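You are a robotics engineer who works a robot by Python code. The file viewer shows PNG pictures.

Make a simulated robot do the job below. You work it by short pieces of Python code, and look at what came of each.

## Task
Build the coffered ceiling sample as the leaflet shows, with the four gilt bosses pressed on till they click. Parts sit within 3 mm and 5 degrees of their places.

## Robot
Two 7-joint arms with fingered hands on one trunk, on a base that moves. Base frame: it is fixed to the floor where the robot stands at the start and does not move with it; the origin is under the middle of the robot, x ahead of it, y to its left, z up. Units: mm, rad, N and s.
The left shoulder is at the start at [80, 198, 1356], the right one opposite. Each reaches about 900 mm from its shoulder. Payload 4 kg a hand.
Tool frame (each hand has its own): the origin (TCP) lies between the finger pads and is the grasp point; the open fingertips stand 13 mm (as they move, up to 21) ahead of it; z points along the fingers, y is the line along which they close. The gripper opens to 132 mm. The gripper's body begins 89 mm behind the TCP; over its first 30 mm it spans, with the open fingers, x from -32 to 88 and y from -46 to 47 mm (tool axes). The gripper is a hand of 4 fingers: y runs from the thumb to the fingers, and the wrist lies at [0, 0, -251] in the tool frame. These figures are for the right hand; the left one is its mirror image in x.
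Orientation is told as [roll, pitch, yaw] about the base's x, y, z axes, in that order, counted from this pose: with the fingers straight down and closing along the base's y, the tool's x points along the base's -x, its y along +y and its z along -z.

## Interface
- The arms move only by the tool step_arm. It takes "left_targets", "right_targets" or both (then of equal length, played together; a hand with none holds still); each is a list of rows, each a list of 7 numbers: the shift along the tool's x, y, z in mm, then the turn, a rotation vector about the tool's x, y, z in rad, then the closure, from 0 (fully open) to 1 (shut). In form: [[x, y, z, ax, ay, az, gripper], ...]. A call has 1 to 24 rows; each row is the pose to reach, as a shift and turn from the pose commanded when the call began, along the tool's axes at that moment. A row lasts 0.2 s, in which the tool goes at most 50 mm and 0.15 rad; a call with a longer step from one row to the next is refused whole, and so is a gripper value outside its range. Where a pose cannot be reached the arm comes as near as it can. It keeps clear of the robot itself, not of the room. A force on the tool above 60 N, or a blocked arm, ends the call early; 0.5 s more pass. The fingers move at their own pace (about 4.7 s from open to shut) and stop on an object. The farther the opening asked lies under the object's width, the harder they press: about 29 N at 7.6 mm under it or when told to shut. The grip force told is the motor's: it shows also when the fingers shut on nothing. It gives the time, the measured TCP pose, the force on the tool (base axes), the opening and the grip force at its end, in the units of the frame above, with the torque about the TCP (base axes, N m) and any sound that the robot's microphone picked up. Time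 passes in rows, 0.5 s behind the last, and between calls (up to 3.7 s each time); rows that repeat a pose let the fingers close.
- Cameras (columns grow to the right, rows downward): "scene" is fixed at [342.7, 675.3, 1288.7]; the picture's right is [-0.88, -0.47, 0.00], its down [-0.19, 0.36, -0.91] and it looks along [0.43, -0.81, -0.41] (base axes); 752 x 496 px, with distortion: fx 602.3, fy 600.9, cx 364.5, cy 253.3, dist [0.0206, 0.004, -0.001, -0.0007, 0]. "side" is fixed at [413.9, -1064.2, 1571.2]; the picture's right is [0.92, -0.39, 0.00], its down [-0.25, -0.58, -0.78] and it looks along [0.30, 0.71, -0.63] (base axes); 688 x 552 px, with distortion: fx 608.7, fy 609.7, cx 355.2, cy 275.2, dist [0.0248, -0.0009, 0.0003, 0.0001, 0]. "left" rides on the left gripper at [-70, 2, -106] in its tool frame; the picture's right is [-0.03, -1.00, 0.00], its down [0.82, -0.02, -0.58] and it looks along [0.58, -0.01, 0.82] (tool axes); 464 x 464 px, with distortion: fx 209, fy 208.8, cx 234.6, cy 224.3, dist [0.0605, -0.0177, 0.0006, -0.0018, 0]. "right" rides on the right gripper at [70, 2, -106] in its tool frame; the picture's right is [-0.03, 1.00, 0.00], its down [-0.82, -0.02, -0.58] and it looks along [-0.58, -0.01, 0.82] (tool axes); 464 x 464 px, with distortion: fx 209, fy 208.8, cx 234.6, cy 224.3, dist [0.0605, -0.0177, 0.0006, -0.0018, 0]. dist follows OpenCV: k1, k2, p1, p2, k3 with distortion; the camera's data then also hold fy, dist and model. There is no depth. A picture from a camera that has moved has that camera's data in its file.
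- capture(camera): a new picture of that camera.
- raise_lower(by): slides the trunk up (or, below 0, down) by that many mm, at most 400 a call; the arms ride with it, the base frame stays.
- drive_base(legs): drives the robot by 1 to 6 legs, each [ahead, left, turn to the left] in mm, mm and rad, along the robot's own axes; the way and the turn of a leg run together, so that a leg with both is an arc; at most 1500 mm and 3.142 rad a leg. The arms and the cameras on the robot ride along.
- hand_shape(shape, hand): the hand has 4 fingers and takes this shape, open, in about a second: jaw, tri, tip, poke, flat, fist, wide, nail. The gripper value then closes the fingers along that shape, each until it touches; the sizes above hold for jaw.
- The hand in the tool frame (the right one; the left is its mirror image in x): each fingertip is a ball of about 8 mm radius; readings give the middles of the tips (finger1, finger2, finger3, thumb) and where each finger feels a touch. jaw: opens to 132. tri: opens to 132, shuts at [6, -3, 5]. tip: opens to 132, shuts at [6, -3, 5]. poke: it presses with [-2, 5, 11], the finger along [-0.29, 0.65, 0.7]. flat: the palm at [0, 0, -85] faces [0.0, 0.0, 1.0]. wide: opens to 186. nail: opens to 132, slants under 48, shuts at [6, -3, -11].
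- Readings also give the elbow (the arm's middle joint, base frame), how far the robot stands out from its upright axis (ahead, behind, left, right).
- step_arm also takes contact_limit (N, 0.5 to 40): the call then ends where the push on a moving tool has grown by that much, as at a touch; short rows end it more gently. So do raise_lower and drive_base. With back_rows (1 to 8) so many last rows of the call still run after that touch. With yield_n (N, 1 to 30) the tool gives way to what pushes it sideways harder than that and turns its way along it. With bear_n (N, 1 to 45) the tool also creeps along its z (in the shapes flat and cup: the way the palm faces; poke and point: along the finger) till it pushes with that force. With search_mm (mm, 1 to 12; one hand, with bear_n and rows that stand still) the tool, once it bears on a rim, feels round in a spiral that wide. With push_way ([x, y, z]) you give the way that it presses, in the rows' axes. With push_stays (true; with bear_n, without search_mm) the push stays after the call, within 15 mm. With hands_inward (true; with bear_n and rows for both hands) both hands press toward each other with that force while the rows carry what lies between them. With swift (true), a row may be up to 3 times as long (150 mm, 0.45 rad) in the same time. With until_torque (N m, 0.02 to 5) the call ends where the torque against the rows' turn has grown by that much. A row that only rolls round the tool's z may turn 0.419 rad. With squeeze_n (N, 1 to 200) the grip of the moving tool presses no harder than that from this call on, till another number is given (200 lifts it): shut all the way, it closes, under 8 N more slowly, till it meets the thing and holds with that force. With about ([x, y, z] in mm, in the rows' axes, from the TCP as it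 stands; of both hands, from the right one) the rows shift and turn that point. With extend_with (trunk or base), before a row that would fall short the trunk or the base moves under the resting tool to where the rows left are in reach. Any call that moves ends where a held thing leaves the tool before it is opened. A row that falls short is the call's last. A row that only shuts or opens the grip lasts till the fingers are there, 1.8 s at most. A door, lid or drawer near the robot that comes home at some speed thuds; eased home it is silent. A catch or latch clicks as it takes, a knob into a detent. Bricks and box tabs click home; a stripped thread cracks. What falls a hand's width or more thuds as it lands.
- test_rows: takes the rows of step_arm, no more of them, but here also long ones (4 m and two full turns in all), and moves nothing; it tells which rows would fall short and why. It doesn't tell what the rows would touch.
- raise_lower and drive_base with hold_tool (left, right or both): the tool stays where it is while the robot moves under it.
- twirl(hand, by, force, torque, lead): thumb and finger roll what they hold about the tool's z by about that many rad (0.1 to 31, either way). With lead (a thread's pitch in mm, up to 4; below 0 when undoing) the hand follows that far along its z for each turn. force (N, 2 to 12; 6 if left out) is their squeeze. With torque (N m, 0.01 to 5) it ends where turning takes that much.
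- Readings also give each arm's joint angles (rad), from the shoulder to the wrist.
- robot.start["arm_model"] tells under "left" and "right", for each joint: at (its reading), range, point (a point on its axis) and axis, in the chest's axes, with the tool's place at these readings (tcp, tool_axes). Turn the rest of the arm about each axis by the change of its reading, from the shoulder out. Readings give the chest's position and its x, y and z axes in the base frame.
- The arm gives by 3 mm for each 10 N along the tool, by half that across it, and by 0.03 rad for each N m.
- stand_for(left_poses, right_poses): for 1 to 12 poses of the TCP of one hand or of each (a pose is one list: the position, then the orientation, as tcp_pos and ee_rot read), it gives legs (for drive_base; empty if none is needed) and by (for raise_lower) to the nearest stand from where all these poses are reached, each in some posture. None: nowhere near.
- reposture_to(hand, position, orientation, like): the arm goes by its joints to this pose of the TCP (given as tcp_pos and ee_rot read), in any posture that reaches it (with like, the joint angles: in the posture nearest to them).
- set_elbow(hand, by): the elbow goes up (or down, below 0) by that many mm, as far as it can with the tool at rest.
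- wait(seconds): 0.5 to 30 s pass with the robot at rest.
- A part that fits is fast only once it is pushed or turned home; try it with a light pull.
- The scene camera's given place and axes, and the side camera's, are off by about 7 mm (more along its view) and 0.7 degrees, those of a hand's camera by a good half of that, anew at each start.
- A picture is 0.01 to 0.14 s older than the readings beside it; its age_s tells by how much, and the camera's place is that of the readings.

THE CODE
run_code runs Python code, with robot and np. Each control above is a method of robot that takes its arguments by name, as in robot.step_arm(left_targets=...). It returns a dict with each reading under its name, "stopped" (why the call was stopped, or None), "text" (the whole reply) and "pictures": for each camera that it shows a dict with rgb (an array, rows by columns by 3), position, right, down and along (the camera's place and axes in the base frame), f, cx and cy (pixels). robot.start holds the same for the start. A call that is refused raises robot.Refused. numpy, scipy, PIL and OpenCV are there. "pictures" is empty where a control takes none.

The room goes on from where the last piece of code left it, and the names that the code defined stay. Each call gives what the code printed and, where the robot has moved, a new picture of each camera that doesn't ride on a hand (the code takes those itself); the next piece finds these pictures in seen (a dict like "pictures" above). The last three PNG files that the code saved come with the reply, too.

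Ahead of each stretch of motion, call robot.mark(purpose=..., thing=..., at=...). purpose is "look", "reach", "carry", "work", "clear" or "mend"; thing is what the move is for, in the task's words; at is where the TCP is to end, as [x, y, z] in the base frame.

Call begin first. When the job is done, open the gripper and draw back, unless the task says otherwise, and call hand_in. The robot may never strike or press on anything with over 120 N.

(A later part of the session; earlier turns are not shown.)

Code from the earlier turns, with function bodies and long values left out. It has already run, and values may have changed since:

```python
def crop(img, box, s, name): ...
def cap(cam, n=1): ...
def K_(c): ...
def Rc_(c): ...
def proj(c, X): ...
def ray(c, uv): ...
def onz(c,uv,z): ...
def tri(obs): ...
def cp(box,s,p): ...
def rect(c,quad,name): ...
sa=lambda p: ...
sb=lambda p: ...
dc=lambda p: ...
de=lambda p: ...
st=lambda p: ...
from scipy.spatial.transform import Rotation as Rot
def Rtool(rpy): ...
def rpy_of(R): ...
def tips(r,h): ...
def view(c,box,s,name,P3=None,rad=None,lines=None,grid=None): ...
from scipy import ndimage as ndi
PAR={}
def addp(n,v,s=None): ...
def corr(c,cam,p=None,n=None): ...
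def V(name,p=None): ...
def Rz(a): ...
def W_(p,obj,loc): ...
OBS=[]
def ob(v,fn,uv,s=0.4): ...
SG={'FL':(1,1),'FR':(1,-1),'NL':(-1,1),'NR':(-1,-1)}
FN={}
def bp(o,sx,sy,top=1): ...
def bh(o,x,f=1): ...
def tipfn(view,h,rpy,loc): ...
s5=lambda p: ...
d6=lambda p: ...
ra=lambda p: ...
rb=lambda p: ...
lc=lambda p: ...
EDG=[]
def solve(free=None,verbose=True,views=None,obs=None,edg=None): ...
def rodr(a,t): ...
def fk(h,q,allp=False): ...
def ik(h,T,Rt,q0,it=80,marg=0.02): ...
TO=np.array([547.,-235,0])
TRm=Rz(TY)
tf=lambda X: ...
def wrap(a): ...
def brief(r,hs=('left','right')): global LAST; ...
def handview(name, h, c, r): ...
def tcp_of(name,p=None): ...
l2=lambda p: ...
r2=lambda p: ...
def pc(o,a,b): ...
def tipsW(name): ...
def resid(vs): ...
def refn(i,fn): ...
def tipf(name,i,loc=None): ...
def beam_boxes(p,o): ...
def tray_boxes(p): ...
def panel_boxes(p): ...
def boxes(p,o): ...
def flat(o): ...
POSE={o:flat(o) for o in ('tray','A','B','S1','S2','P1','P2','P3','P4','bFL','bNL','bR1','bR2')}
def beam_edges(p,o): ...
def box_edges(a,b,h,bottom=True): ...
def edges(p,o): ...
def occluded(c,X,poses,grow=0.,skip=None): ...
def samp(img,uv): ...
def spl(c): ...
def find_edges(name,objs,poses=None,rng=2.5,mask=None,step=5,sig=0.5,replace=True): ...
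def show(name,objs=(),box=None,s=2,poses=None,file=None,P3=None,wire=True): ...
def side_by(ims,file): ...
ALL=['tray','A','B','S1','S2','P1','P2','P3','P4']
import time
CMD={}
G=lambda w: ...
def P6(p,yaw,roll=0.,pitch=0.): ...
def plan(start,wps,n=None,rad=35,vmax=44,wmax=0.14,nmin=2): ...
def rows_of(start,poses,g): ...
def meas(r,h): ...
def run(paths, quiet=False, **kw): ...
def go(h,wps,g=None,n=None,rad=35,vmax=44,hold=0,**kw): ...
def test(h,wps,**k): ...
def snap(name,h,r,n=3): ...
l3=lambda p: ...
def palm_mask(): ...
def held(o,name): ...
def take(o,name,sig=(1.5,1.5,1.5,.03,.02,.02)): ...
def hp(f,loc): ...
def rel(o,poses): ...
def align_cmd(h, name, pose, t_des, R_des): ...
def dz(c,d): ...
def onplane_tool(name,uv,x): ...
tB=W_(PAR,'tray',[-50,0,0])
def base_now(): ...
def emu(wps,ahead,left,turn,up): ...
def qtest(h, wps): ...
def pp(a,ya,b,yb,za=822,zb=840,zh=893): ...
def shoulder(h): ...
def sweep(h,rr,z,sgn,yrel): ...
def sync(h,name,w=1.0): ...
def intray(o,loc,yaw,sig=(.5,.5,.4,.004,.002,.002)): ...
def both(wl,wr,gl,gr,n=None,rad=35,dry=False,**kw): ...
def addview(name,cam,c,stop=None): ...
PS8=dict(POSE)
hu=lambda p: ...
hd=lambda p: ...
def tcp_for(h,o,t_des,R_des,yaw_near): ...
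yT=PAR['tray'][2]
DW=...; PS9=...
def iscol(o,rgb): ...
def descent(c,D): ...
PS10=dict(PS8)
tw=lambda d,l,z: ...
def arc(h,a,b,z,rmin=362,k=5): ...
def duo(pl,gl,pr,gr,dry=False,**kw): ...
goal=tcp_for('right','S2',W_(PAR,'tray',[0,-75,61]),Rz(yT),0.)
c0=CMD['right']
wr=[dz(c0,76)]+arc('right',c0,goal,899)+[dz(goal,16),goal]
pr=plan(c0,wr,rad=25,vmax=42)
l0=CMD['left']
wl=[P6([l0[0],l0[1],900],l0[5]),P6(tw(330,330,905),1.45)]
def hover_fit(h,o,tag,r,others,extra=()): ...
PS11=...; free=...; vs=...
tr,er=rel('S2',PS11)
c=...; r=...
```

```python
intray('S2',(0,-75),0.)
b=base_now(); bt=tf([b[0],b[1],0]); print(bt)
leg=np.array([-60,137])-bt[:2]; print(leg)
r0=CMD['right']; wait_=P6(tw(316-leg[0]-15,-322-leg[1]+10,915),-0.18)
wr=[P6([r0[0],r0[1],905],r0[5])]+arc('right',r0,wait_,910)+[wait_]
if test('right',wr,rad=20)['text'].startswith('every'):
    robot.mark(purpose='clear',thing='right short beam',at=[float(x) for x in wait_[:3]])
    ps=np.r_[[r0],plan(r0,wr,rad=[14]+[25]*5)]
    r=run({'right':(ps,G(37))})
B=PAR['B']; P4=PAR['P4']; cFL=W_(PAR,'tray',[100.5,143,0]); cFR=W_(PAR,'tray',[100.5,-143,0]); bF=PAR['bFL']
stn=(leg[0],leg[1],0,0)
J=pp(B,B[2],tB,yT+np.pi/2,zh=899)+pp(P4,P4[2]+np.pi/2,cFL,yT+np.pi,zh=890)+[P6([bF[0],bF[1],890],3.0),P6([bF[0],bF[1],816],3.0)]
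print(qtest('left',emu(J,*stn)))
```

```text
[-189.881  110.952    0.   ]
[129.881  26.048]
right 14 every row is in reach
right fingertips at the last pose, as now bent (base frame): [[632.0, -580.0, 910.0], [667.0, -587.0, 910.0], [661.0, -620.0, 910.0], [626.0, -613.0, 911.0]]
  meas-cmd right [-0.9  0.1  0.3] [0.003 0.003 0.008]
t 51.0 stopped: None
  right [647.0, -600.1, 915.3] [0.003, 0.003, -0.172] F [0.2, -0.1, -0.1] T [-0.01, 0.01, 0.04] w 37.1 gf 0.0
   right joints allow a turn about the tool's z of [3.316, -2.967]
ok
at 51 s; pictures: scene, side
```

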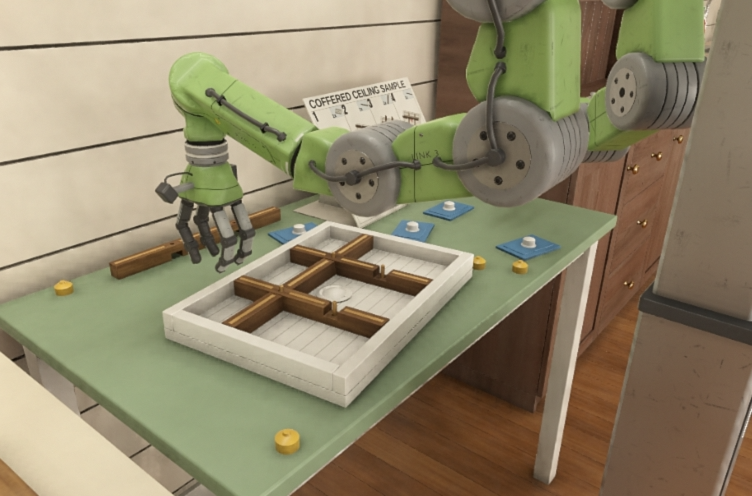

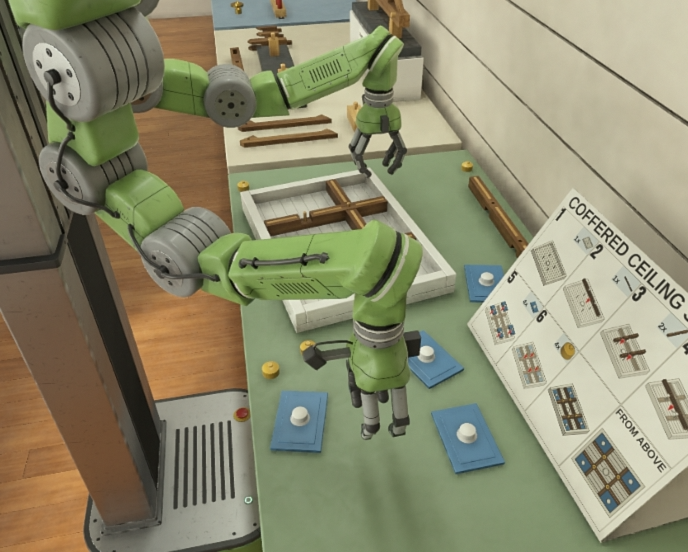

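```python
robot.mark(purpose='reach',thing='long beam with the notches down',at=[float(B[0]),float(B[1]),822])
r=robot.drive_base(legs=[[float(leg[0]),float(leg[1]),0]]); brief(r); print(r['robot x, y, heading'],r['chest position'])
snap('L13','left',r); snap('R13','right',r)
for v in ('L13','R13'): find_edges(v,ALL,mask=palm_mask(),rng=4)
_=solve(['n_L13','n_R13'],views=['L13','R13'])
sync('left','L13'); sync('right','R13')
side_by([show('L13',ALL),show('R13',ALL)],'b.png')
w=[P6([B[0]-5,B[1]+8,890],B[2]),P6([B[0],B[1],860],B[2])]
if not r['stopped'] and test('left',w)['text'].startswith('every'):
    r=go('left',w,g=G(40),rad=25)
    snap('L14','left',r); show('L14',ALL,s=3,file='a.png')
```

```text
t 52.9 stopped: None
  left [1071.6, 25.7, 904.4] [0.005, -0.003, 1.456] F [0.1, -1.1, -0.7] T [0.02, 0.0, 0.04] w 36.0 gf 0.0
  right [784.6, -601.4, 913.9] [0.003, 0.009, -0.18] F [0.4, 0.3, 0.6] T [0.01, -0.01, -0.01] w 37.1 gf 0.0
[513.3, -94.9, -0.196] [518.5, -91.8, 1318.5]
L13 cam-tcp diff (tool axes) [ 0.92  0.22 -0.28]
R13 cam-tcp diff (tool axes) [0.66 0.47 0.44]
n_L13 [-0.544 -1.218 -0.385  2.541  0.867 -1.646] +- [0.345 0.227 0.212 1.049 0.939 0.658]
n_R13 [-0.277 -0.241 -1.509  0.048 -3.57   1.603] +- [0.34  0.391 0.307 1.366 1.443 0.939]
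L13 rms px 0.58; R13 rms px 0.48; 
left 8 every row is in reach
left fingertips at the last pose, as now bent (base frame): [[1128.0, -156.0, 857.0], [1121.0, -191.0, 857.0], [1173.0, -202.0, 858.0], [1180.0, -165.0, 857.0]]
  meas-cmd left [-0.5 -2.2  2.6] [-0.005  0.004  0.005]
t 55.0 stopped: None
  left [1150.9, -181.8, 862.6] [-0.005, 0.004, 1.38] F [0.3, -0.3, 0.5] T [0.02, -0.01, 0.0] w 39.0 gf 0.0
   left joints allow a turn about the tool's z of [2.618, -3.316]
L14 cam-tcp diff (tool axes) [-0.14  0.2   0.51]
at 55 s; pictures: scene, side, b.png, a.png
```

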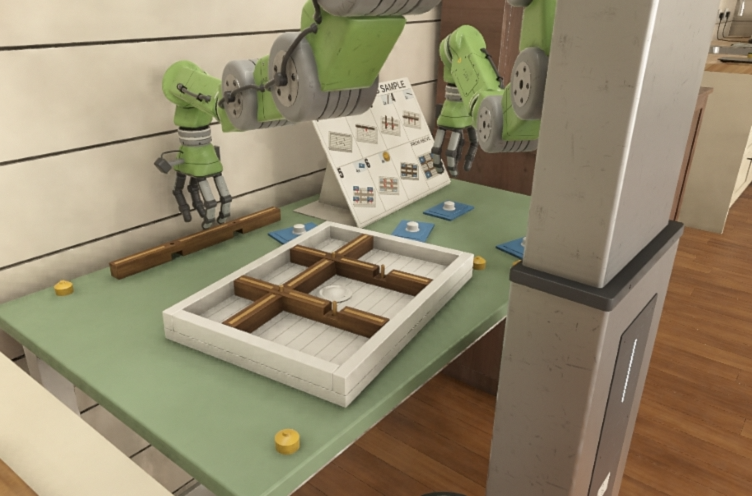

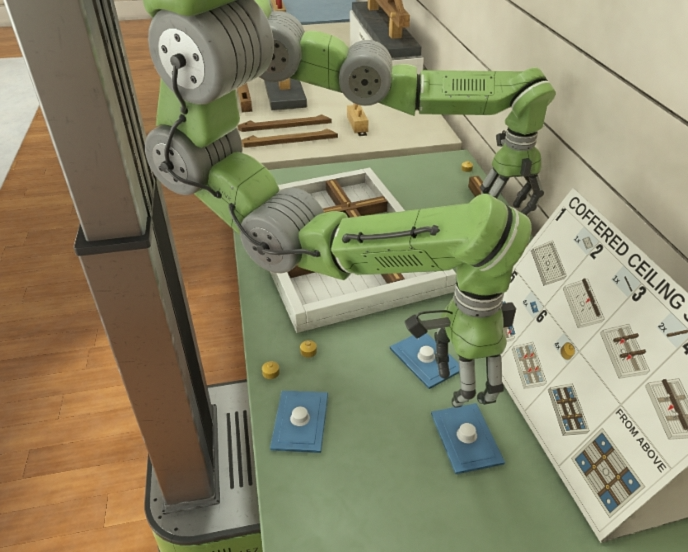

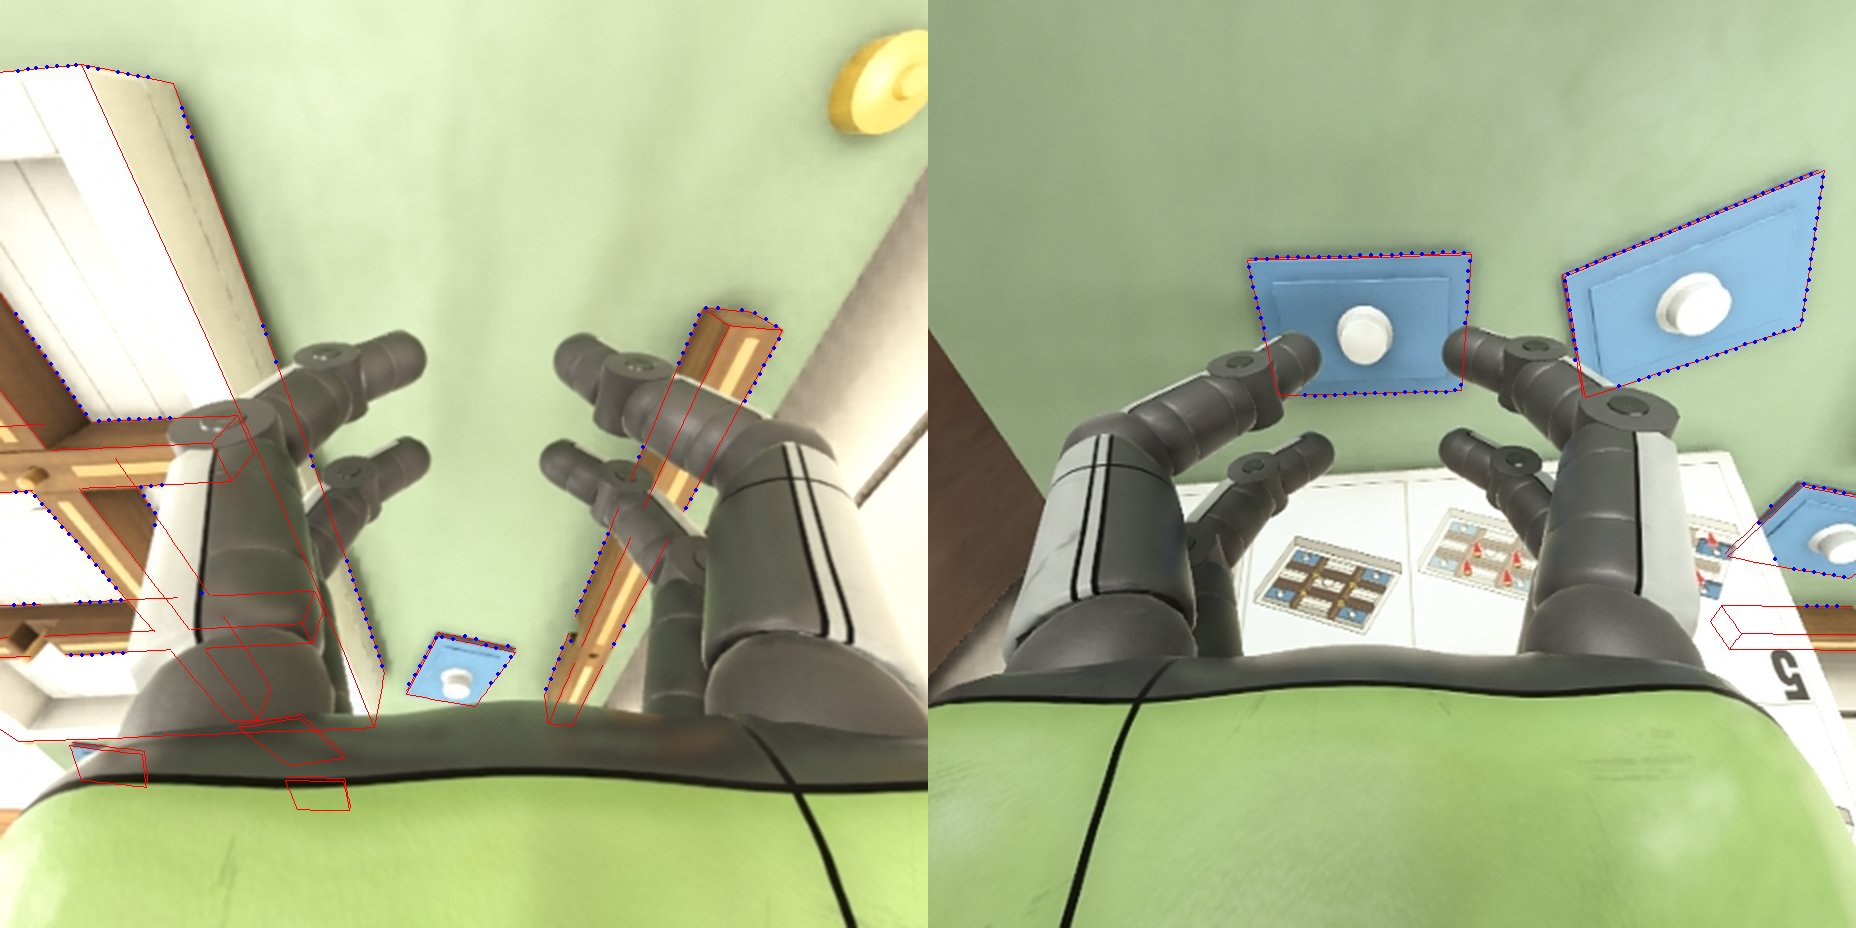

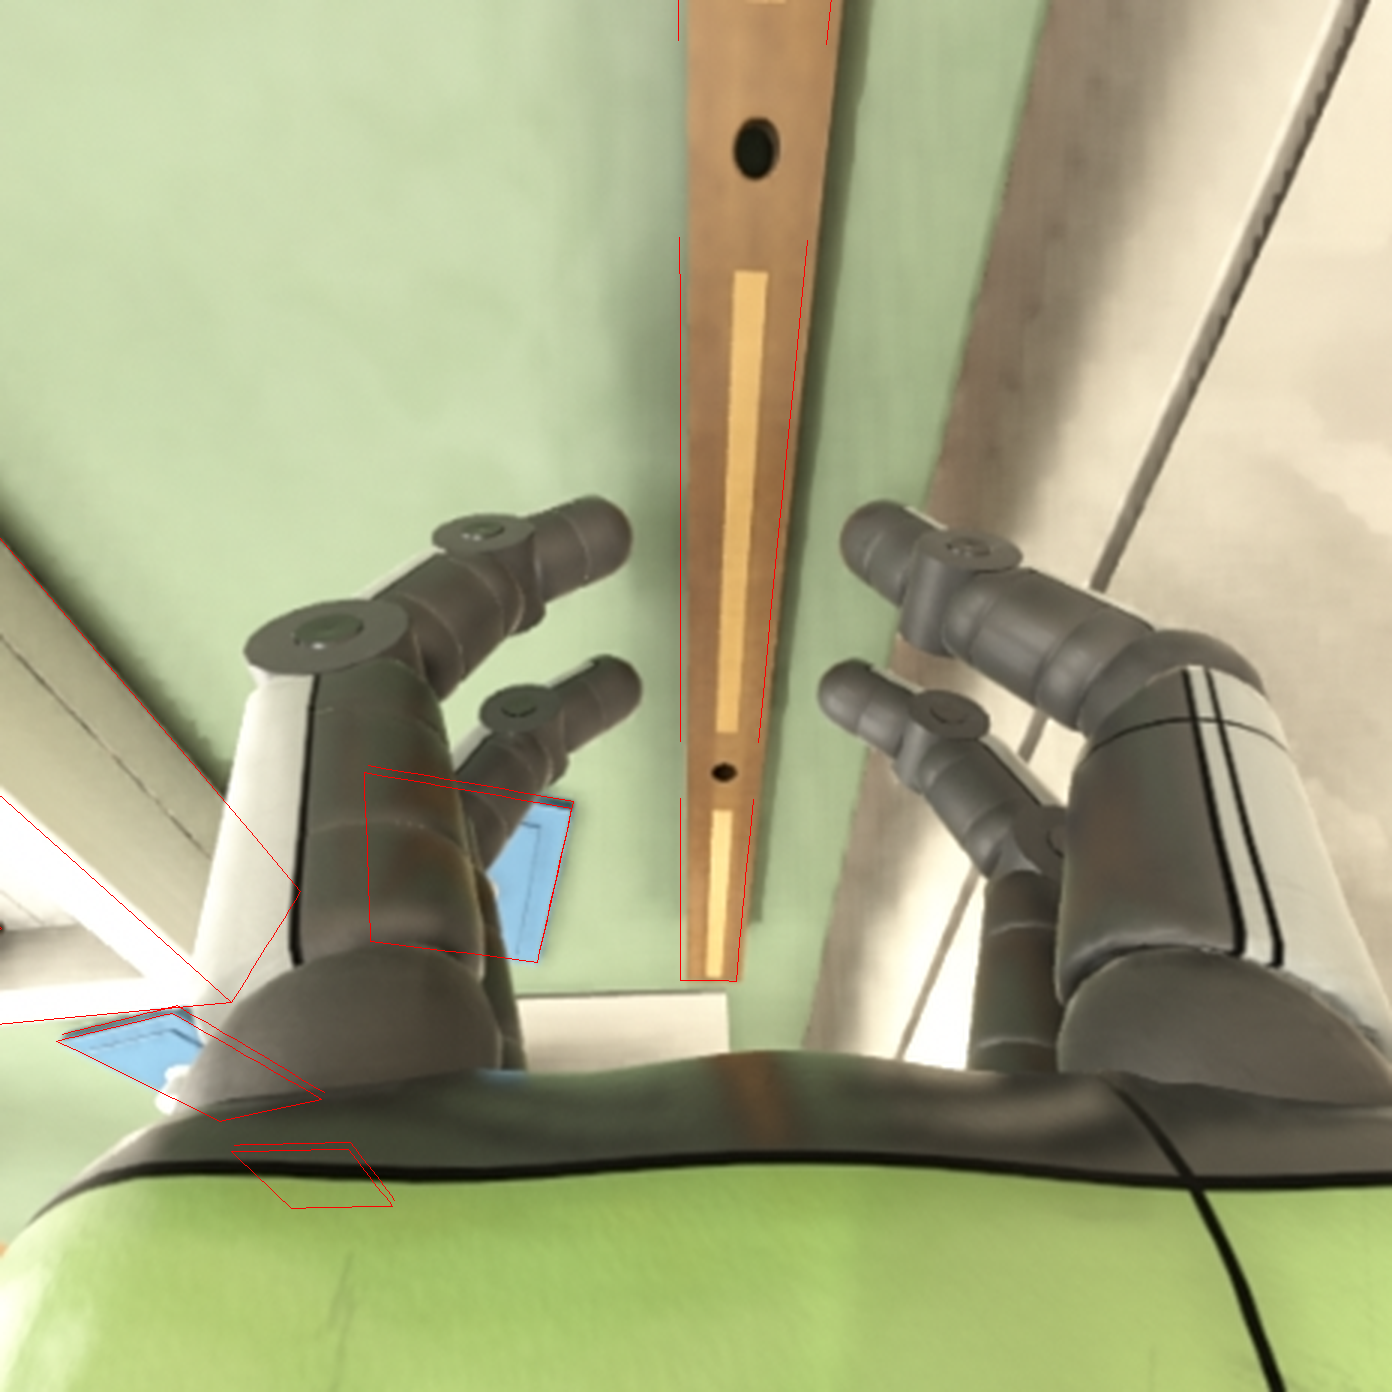

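```python
ob('L14',bh('B',75),l3((756,148)),.6); ob('L14',bh('B',-75),l3((724,772)),.6)
for it in range(2):
    find_edges('L14',['B','P4','tray'],mask=palm_mask(),rng=5-2.5*it); _=solve(['n_L14','B','n_L13'],views=['L14','L13','L2','S0','D0','R1','R4','R6','L7'],verbose=it==1)
B=PAR['B']; sync('left','L14',.9); print(CMD['left'])
ps=plan(CMD['left'],[P6([B[0],B[1],823],B[2])],n=4); ps=np.r_[ps,[ps[-1]]*2]
r=run({'left':(ps,[G(38),G(36),G(34),G(34),1,1])},squeeze_n=22)
snap('L15','left',r); take('B','L15'); PS15=dict(POSE); PS15['B']=held('B','L15')
def dark_blob(name,X,R=12):
    c=V(name); u=proj(c,X)[0]; x0,y0=int(u[0])-R,int(u[1])-R-3; im=c['f64'][y0:y0+2*R+7,x0:x0+2*R+1,0]
    m=im<(np.percentile(im,85)+im.min())/2; lab,n=ndi.label(m); k=np.argmax(np.bincount(lab.ravel())[1:])+1; m=ndi.binary_fill_holes(lab==k); yy,xx=np.nonzero(m)
    q=np.array([xx.mean()+x0,yy.mean()+y0]); print('blob',q.round(1),'pred',u.round(1),m.sum()); return q
h1=lambda p:[75,0,p['bdim'][1]]; h2=lambda p:[-75,0,p['bdim'][1]]
tmp=[('L15',hp(PS15['B'],h),dark_blob('L15',hp(PS15['B'],h)(PAR),R),.6) for h,R in ((h1,18),(h2,8))]
for it in range(2):
    find_edges('L15',['B','P4','tray'],poses=PS15,mask=palm_mask(),rng=6-3.5*it); _=solve(['g_B','n_L15'],views=['L15'],obs=tmp,verbose=it==1)
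show('L15',['B','P4','tray'],s=2,poses=PS15,file='a.png')
EDG[:]=[e for e in EDG if not(e[0]=='L15' and e[1].obj=='B')]
```

```text
n_L14 [-1.22  -0.001 -0.445  0.507  0.184  0.796] +- [0.284 0.352 0.47  1.682 1.482 1.007]
B [1151.682 -179.645    1.376] +- [0.098 0.073 0.001]
n_L13 [-0.679 -1.08  -0.365  2.106  0.422 -1.226] +- [0.349 0.231 0.222 1.054 0.951 0.681]
D0 rms px 0.39; L13 rms px 0.59; L14 rms px 0.44; L2 rms px 0.57; L7 rms px 0.23; R1 rms px 0.46; R4 rms px 0.45; R6 rms px 0.45; S0 rms px 0.6; 
[1149.804 -181.465  861.681   -0.004    0.003    1.38 ]
  meas-cmd left [0.9 1.6 0.2] [-0.001 -0.001 -0.003]
t 58.2 stopped: None
  left [1152.6, -178.0, 823.2] [-0.001, -0.001, 1.373] F [1.0, 0.0, 0.0] T [0.0, -0.05, -0.01] w 19.8 gf 21.9
   left_mean force [0.07, -0.21, 0.06]
   left_touch [[-17.4, 12.0, 5.0], [18.0, 11.6, 4.6], [18.9, -12.8, 4.1], [-19.5, -11.6, 4.5]]
   right_mean force [0.07, -0.02, -0.1]
   left joints allow a turn about the tool's z of [2.793, -3.316]
L15 cam-tcp diff (tool axes) [-0.77 -0.49 -0.63]
blob [249.1  51.5] pred [250.   54.2] 455
blob [240.9 295.3] pred [239.7 294.4] 43
g_B [ 1.594  0.357 20.468  0.003  0.006 -0.011] +- [0.232 0.662 0.64  0.027 0.009 0.001]
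n_L15 [ 0.678 -0.299 -0.017 -0.224 -0.515  1.025] +- [0.593 0.777 0.8   1.996 1.972 1.919]
L15 rms px 0.24;
at 58 s; pictures: scene, side, a.png
```

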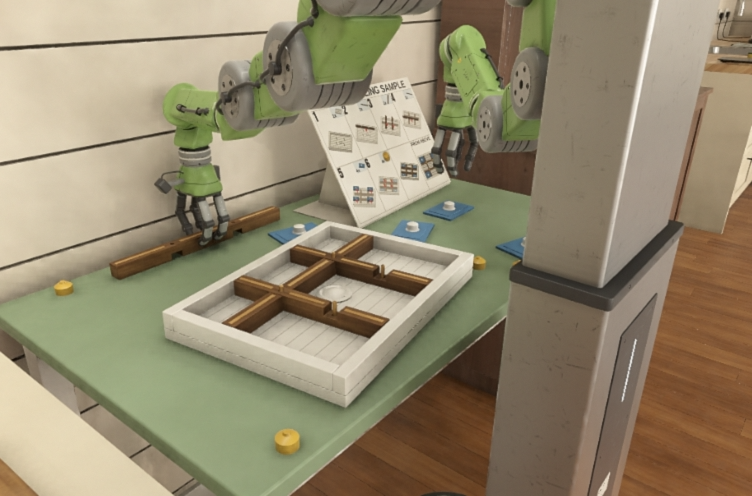

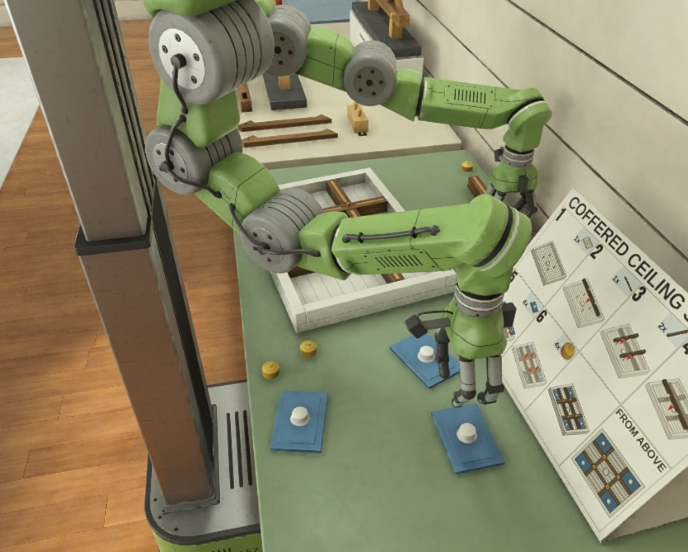

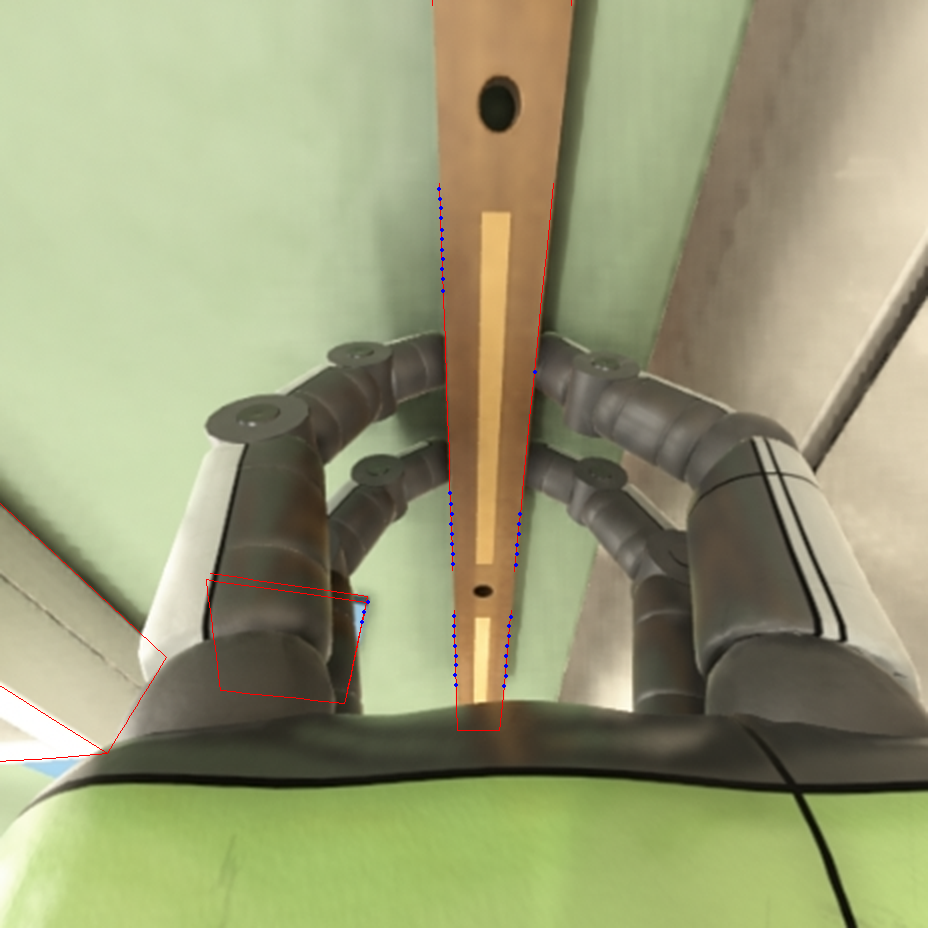

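```python
goal=tcp_for('left','B',W_(PAR,'tray',[-50,0,53]),Rz(yT+np.pi/2),1.5); goal[3:5]*=0.5; print(goal)
sync('left','L15',.4); c0=CMD['left']; w=[dz(c0,74),dz(goal,22),goal]
if test('left',w,rad=[35,22])['text'].startswith('every'):
    robot.mark(purpose='carry',thing='long beam with the notches down',at=[float(goal[0]),float(goal[1]),842])
    r=go('left',w,rad=[35,22],vmax=42)
    PS16,vs,free=hover_fit('left','B','16',r,['A','S1','S2','tray'])
    show('L16',['B','A','tray'],s=3,poses=PS16,file='a.png',P3=DW+[hp(PS16['B'],h1)(PAR),hp(PS16['B'],h2)(PAR)])
    side_by([show('S16',['B','A','S1'],(230,220,480,400),s=4,poses=PS16,P3=DW),show('D16',['B'],(230,170,420,330),s=4.5,poses=PS16)],'b.png')
```

```text
[746.564 -88.769 875.441   0.001  -0.004   1.519]
left 14 every row is in reach
left fingertips at the last pose, as now bent (base frame): [[731.0, -66.0, 871.0], [729.0, -102.0, 871.0], [763.0, -104.0, 872.0], [764.0, -67.0, 871.0]]
  meas-cmd left [-1.2  6.1  2.7] [ 0.     0.001 -0.005]
t 61.5 stopped: None
  left [745.4, -82.7, 878.1] [0.001, -0.003, 1.514] F [0.2, 0.4, -1.6] T [-0.02, 0.03, -0.01] w 19.5 gf 22.1
   left_touch [[-17.9, 12.0, 5.6], [18.3, 11.6, 4.4], [17.7, -12.1, 4.7], [-19.4, -12.3, 5.2]]
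   left joints allow a turn about the tool's z of [2.967, -3.316]
L16 cam-tcp diff (tool axes) [1.4  0.29 0.41]
g_B [ 1.357  0.921 20.751 -0.03   0.006 -0.013] +- [0.54  0.475 0.339 0.019 0.003 0.001]
n_L16 [ 1.209 -1.912 -0.676  2.143  2.098 -0.621] +- [0.215 0.129 0.119 0.81  0.926 0.48 ]
D16 rms px 0.63; L16 rms px 0.84; S16 rms px 0.32; 
(array([-51.145,   3.888,  54.357]), array([0.034, 0.001, 1.567]))
at 61 s; pictures: scene, side, a.png, b.png
```

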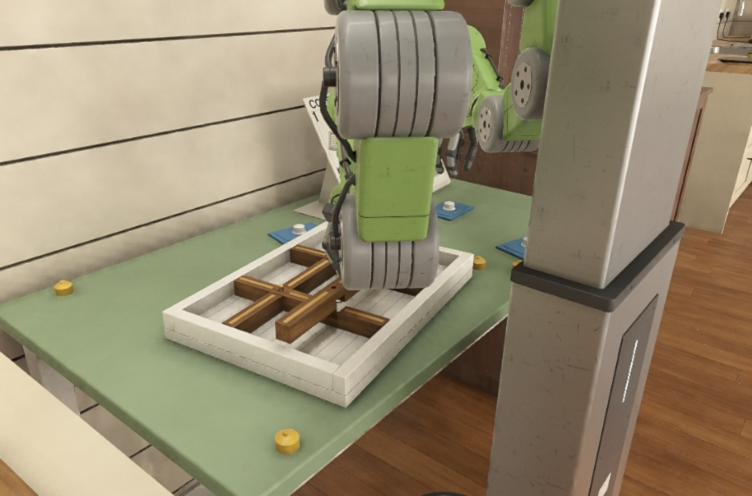

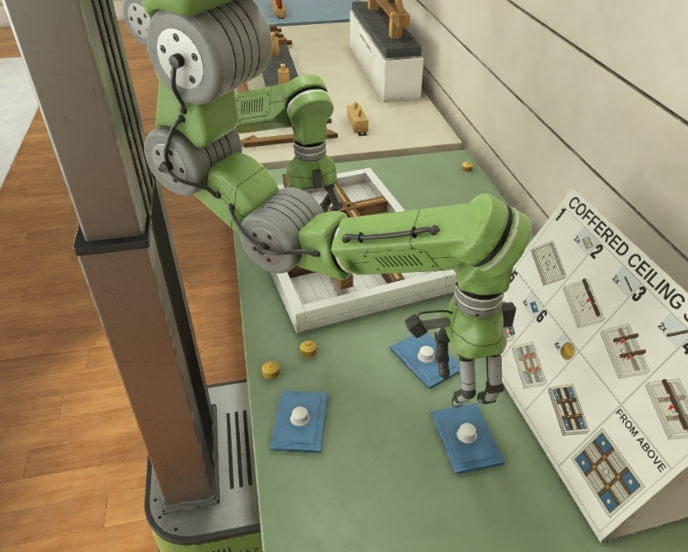

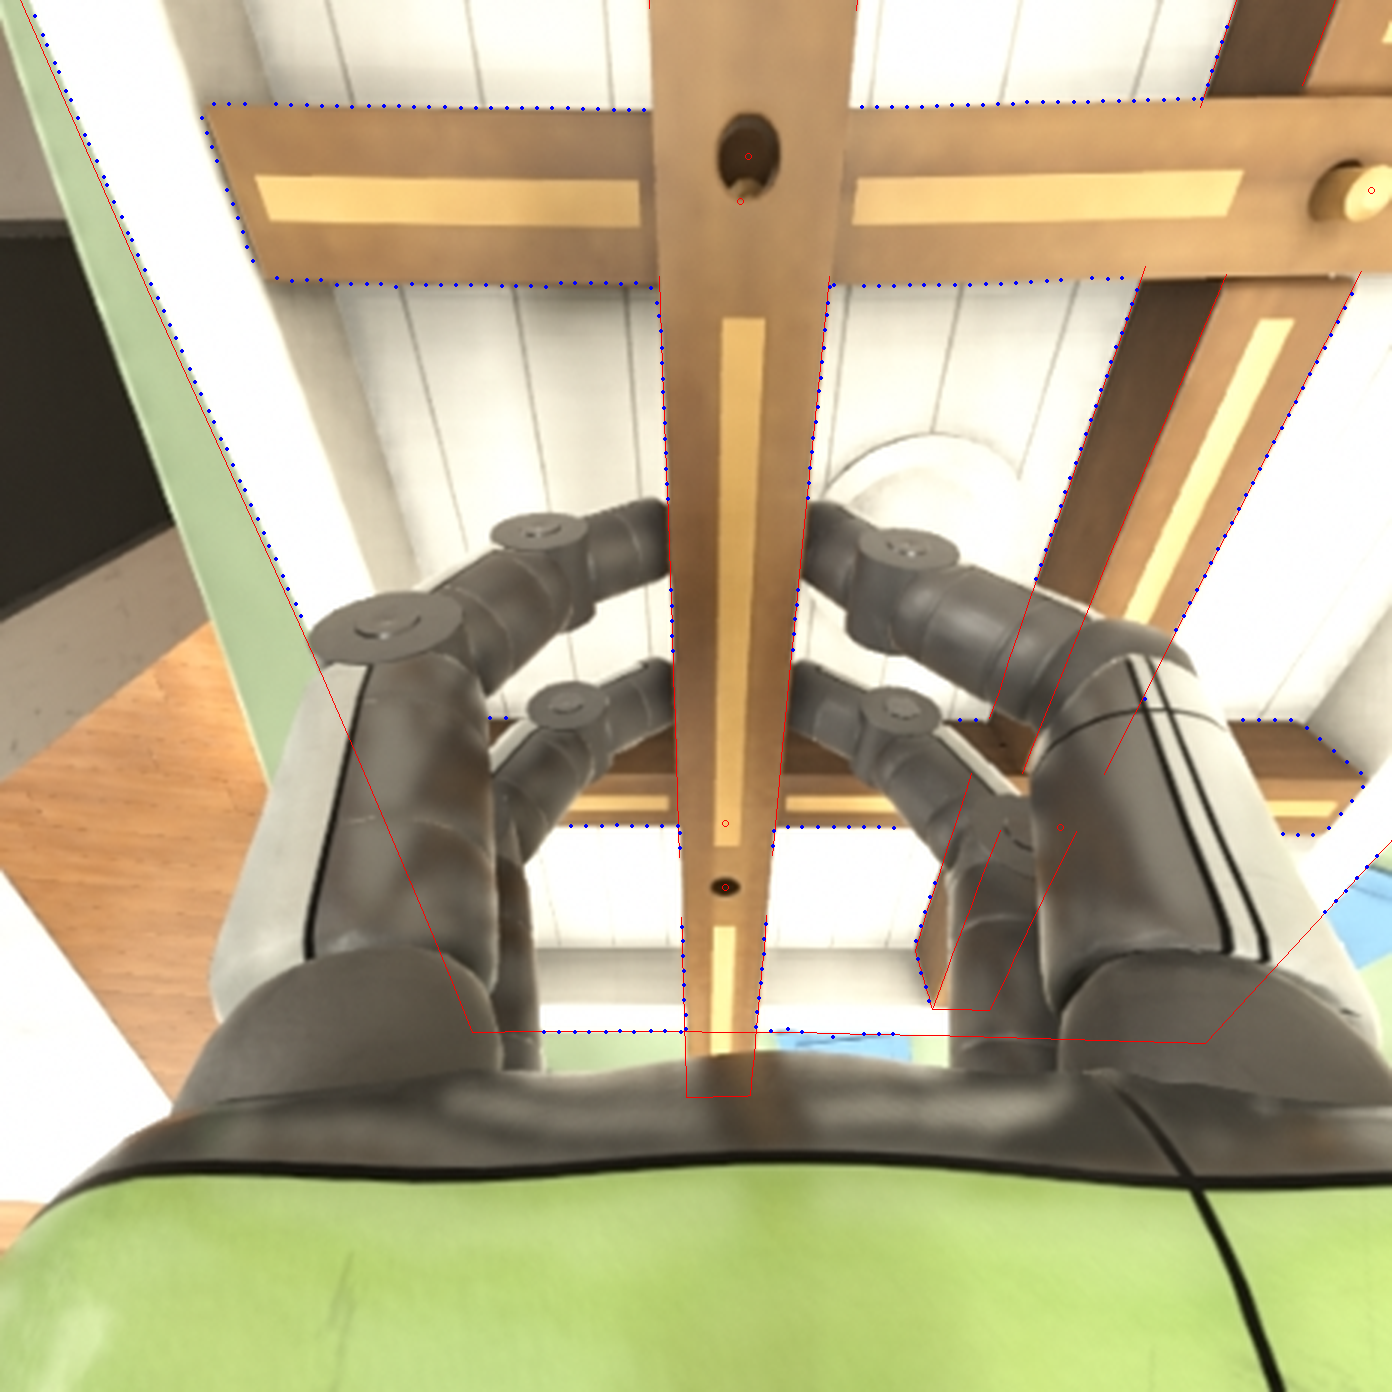

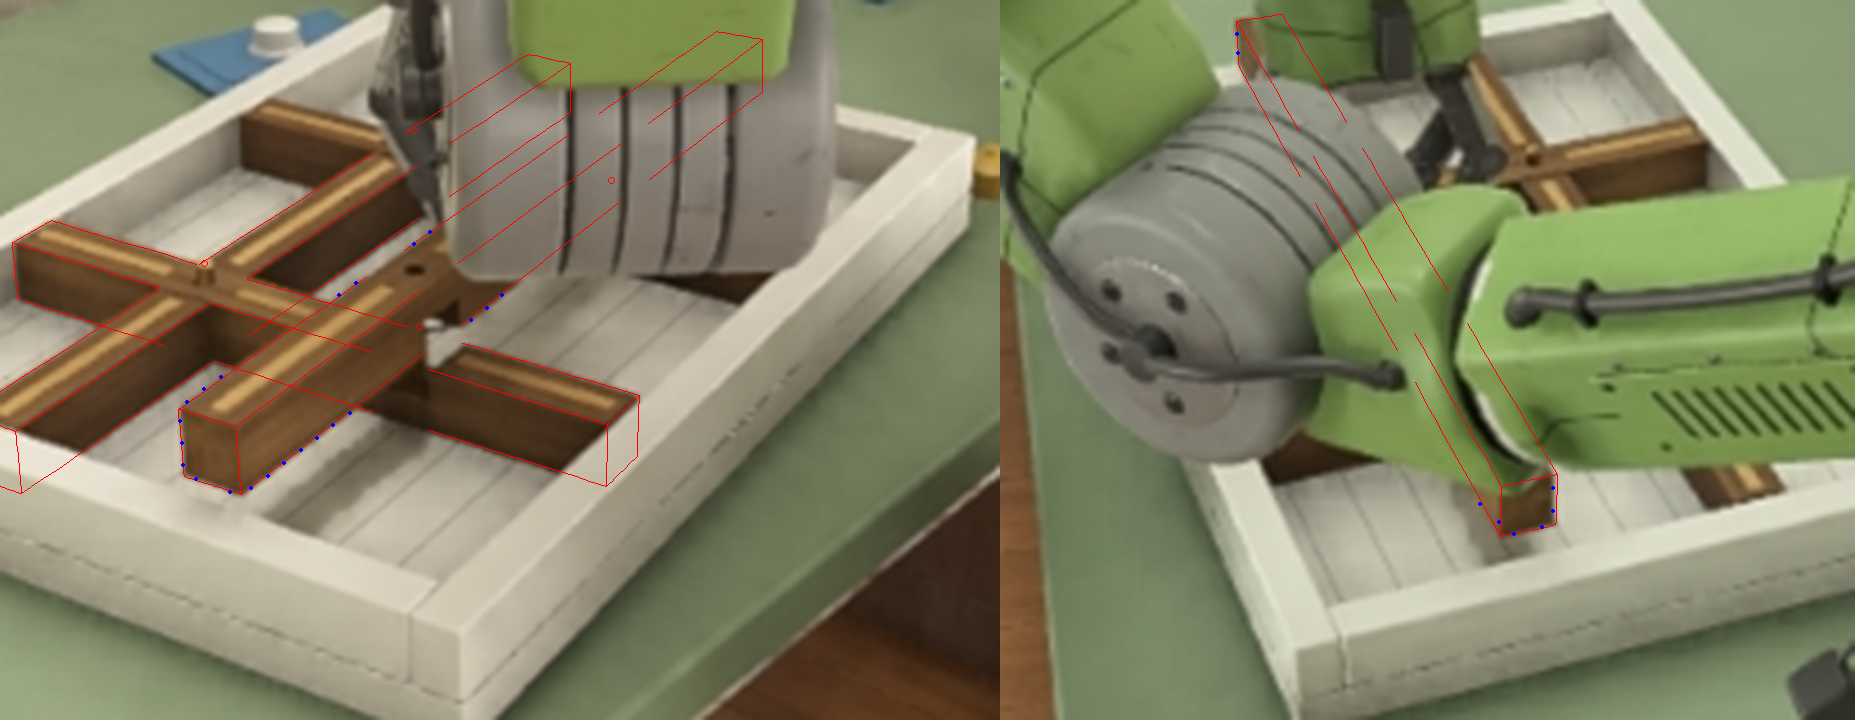

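```python
ob('L16',hp(PS16['B'],h1),l3((748,156)),.6); ob('L16',hp(PS16['B'],h2),l3((725,887)),.6); ob('L16',FN['dFL'],l3((1373,192)),.8); ob('L16',FN['dNL'],l3((743,203)),1.)
t0=time.time()
used=[k for k in PAR if not(k.startswith('n_') and k[2:] not in {o[0] for o in OBS+EDG})]
_=solve(used,verbose=False); print(time.time()-t0)
for k in ('zt','tray','tdim','bdim','pdim','c_left','c_right','i_A','i_S1','i_S2','g_B','n_L16'): print(k,PAR[k].round(4))
find_edges('L16',['B','A','S1','S2','tray'],poses=PS16,mask=palm_mask())
_=solve(free,views=vs); print(rel('B',PS16)); resid(['L16'])
DW=[FN['d'+k](PAR) for k in SG]
show('L16',['B','A','S1','S2','tray'],s=3,poses=PS16,file='a.png',P3=DW)
```

```text
42.14016819000244
zt [801.665]
tray [796.202 -91.889  -0.038]
tdim [158.393 218.188 138.319 199.156  19.468  46.479  55.248]
bdim [ 11.936  26.348 197.86  138.059]
pdim [54.533 37.029  4.069]
c_left [-4.181  3.902 -1.401 -0.002 -0.011  0.005]
c_right [ 4.574  5.22  -8.206 -0.009 -0.002  0.006]
i_A [0.153 0.705 0.517 0.003 0.    0.001]
i_S1 [ 0.088  0.229  0.967 -0.001 -0.001  0.002]
i_S2 [-0.209  0.105  0.085  0.     0.001  0.001]
g_B [ 1.414  0.662 21.494 -0.02   0.003 -0.013]
n_L16 [ 0.634 -1.157 -0.176  0.001  0.001  0.   ]
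g_B [ 1.416  0.696 21.486 -0.022  0.003 -0.012] +- [0.177 0.434 0.271 0.017 0.002 0.001]
n_L16 [ 0.734 -1.182 -0.189  1.022  1.889  0.566] +- [0.194 0.115 0.091 0.707 0.872 0.439]
D16 rms px 0.65; L16 rms px 0.3; S16 rms px 0.2; 
(array([-51.439,   4.202,  54.483]), array([ 0.026, -0.   ,  1.568]))
189 L16 [749. -11. 883.] [249.   51.7] [0.2 0.1]
190 L16 [ 743. -161.  882.] [241.3 295.3] [0.1 0. ]
191 L16 [849. -19. 857.] [457.3  63.7] [-0.1  0.3]
192 L16 [749. -15. 857.] [247.3  67.3] [0.2 0.1]
at 61 s; pictures: a.png
```

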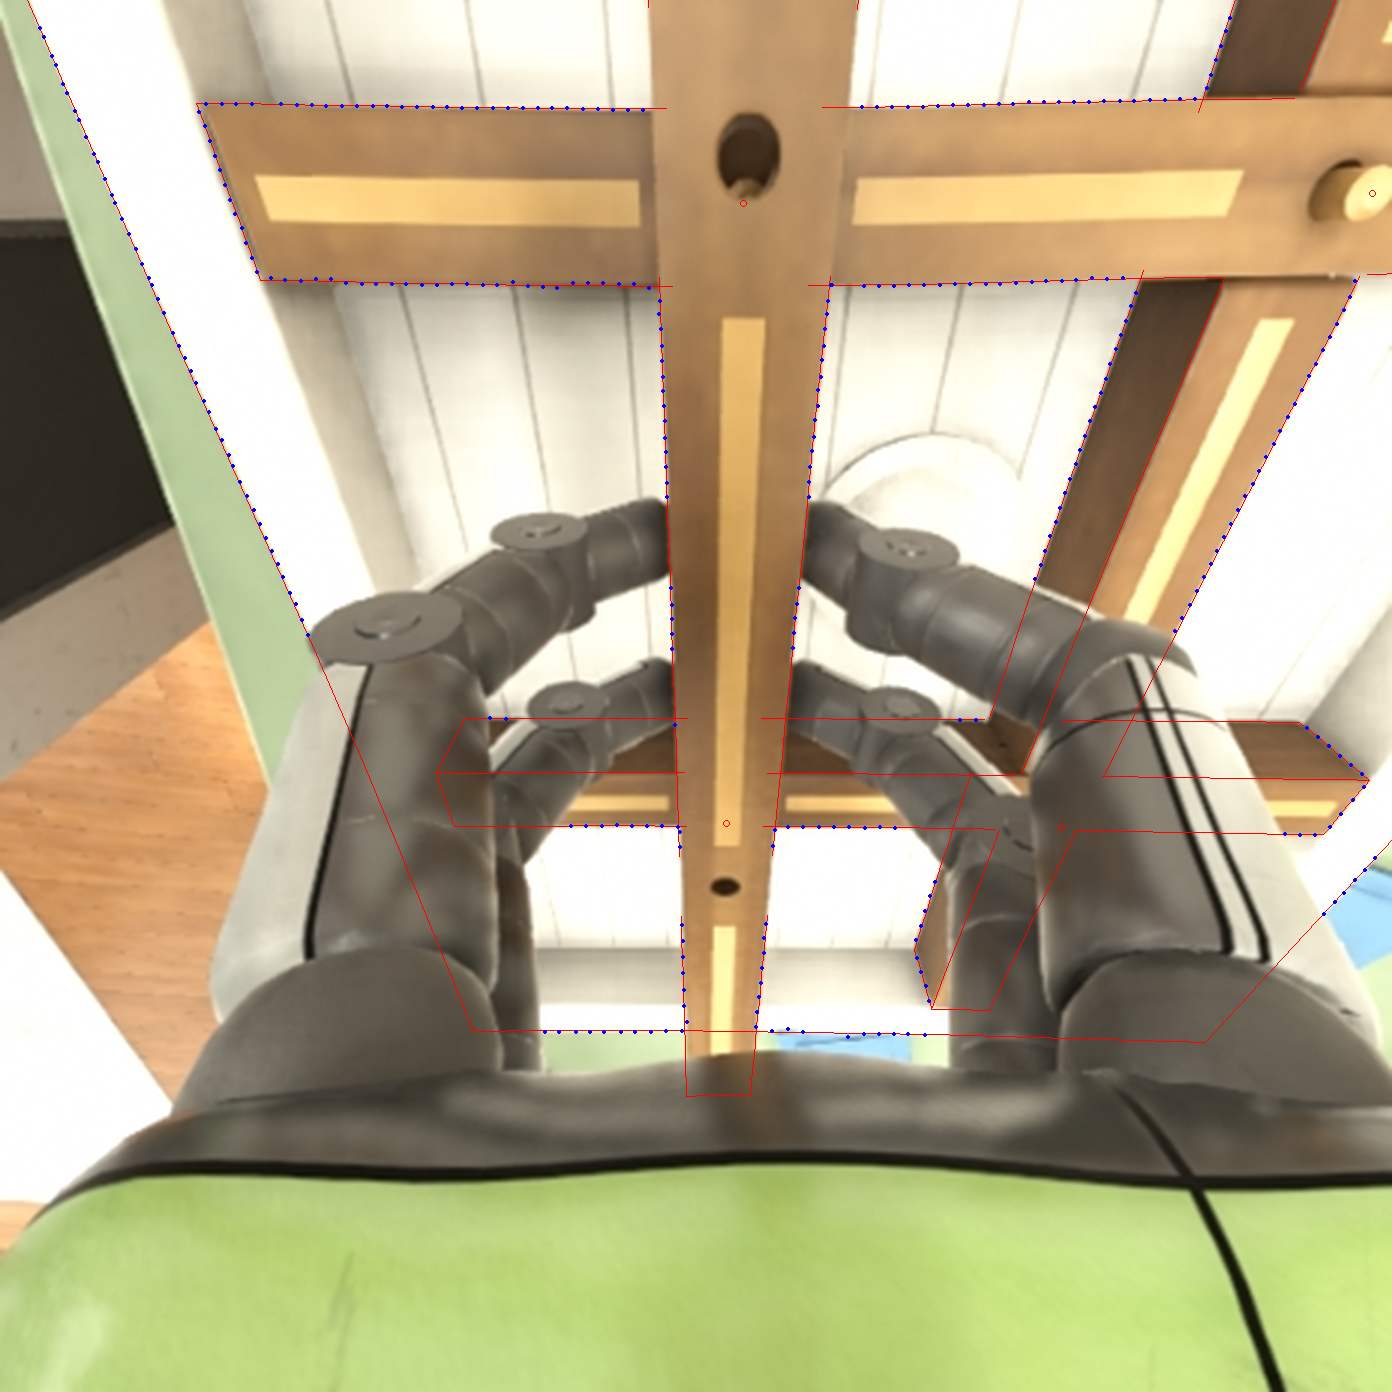

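```python
tr,er=rel('B',PS16); sync('left','L16')
c=align_cmd('left','L16',PS16['B'](PAR),W_(PAR,'tray',[-50.2,0.1,tr[2]]),Rz(yT+np.pi/2)@Rot.from_euler('x',0.015).as_matrix())
ps=descent(c,tr[2]-19.5+0.8); ps=[(ps[0]+CMD['left'])/2]+ps
r=run({'left':(ps,1)},contact_limit=8)
snap('L17','left',r); PS17=dict(POSE); PS17['B']=held('B','L17'); print(rel('B',PS17))
show('L17',['A','B','S1','tray'],s=2,poses=PS17,file='a.png')
```

```text
correction [ 0.843 -4.126  0.007 -0.011  0.     0.003]
  meas-cmd left [0.8 0.1 0.5] [-0.001  0.005 -0.002]
t 64.3 stopped: None
  left [747.4, -88.5, 842.4] [-0.009, 0.001, 1.516] F [-1.5, 2.6, 4.3] T [0.06, 0.05, 0.02] w 19.1 gf 22.1
   left_touch [[-17.6, 12.7, 4.7], [18.3, 12.2, 5.3], [19.2, -12.4, 3.4], [-18.5, -10.9, 4.8]]
   left joints allow a turn about the tool's z of [3.142, -3.142]
L17 cam-tcp diff (tool axes) [1.23 1.23 0.3 ]
(array([-50.045,  -0.488,  19.09 ]), array([0.014, 0.005, 1.569]))
at 64 s; pictures: scene, side, a.png
```

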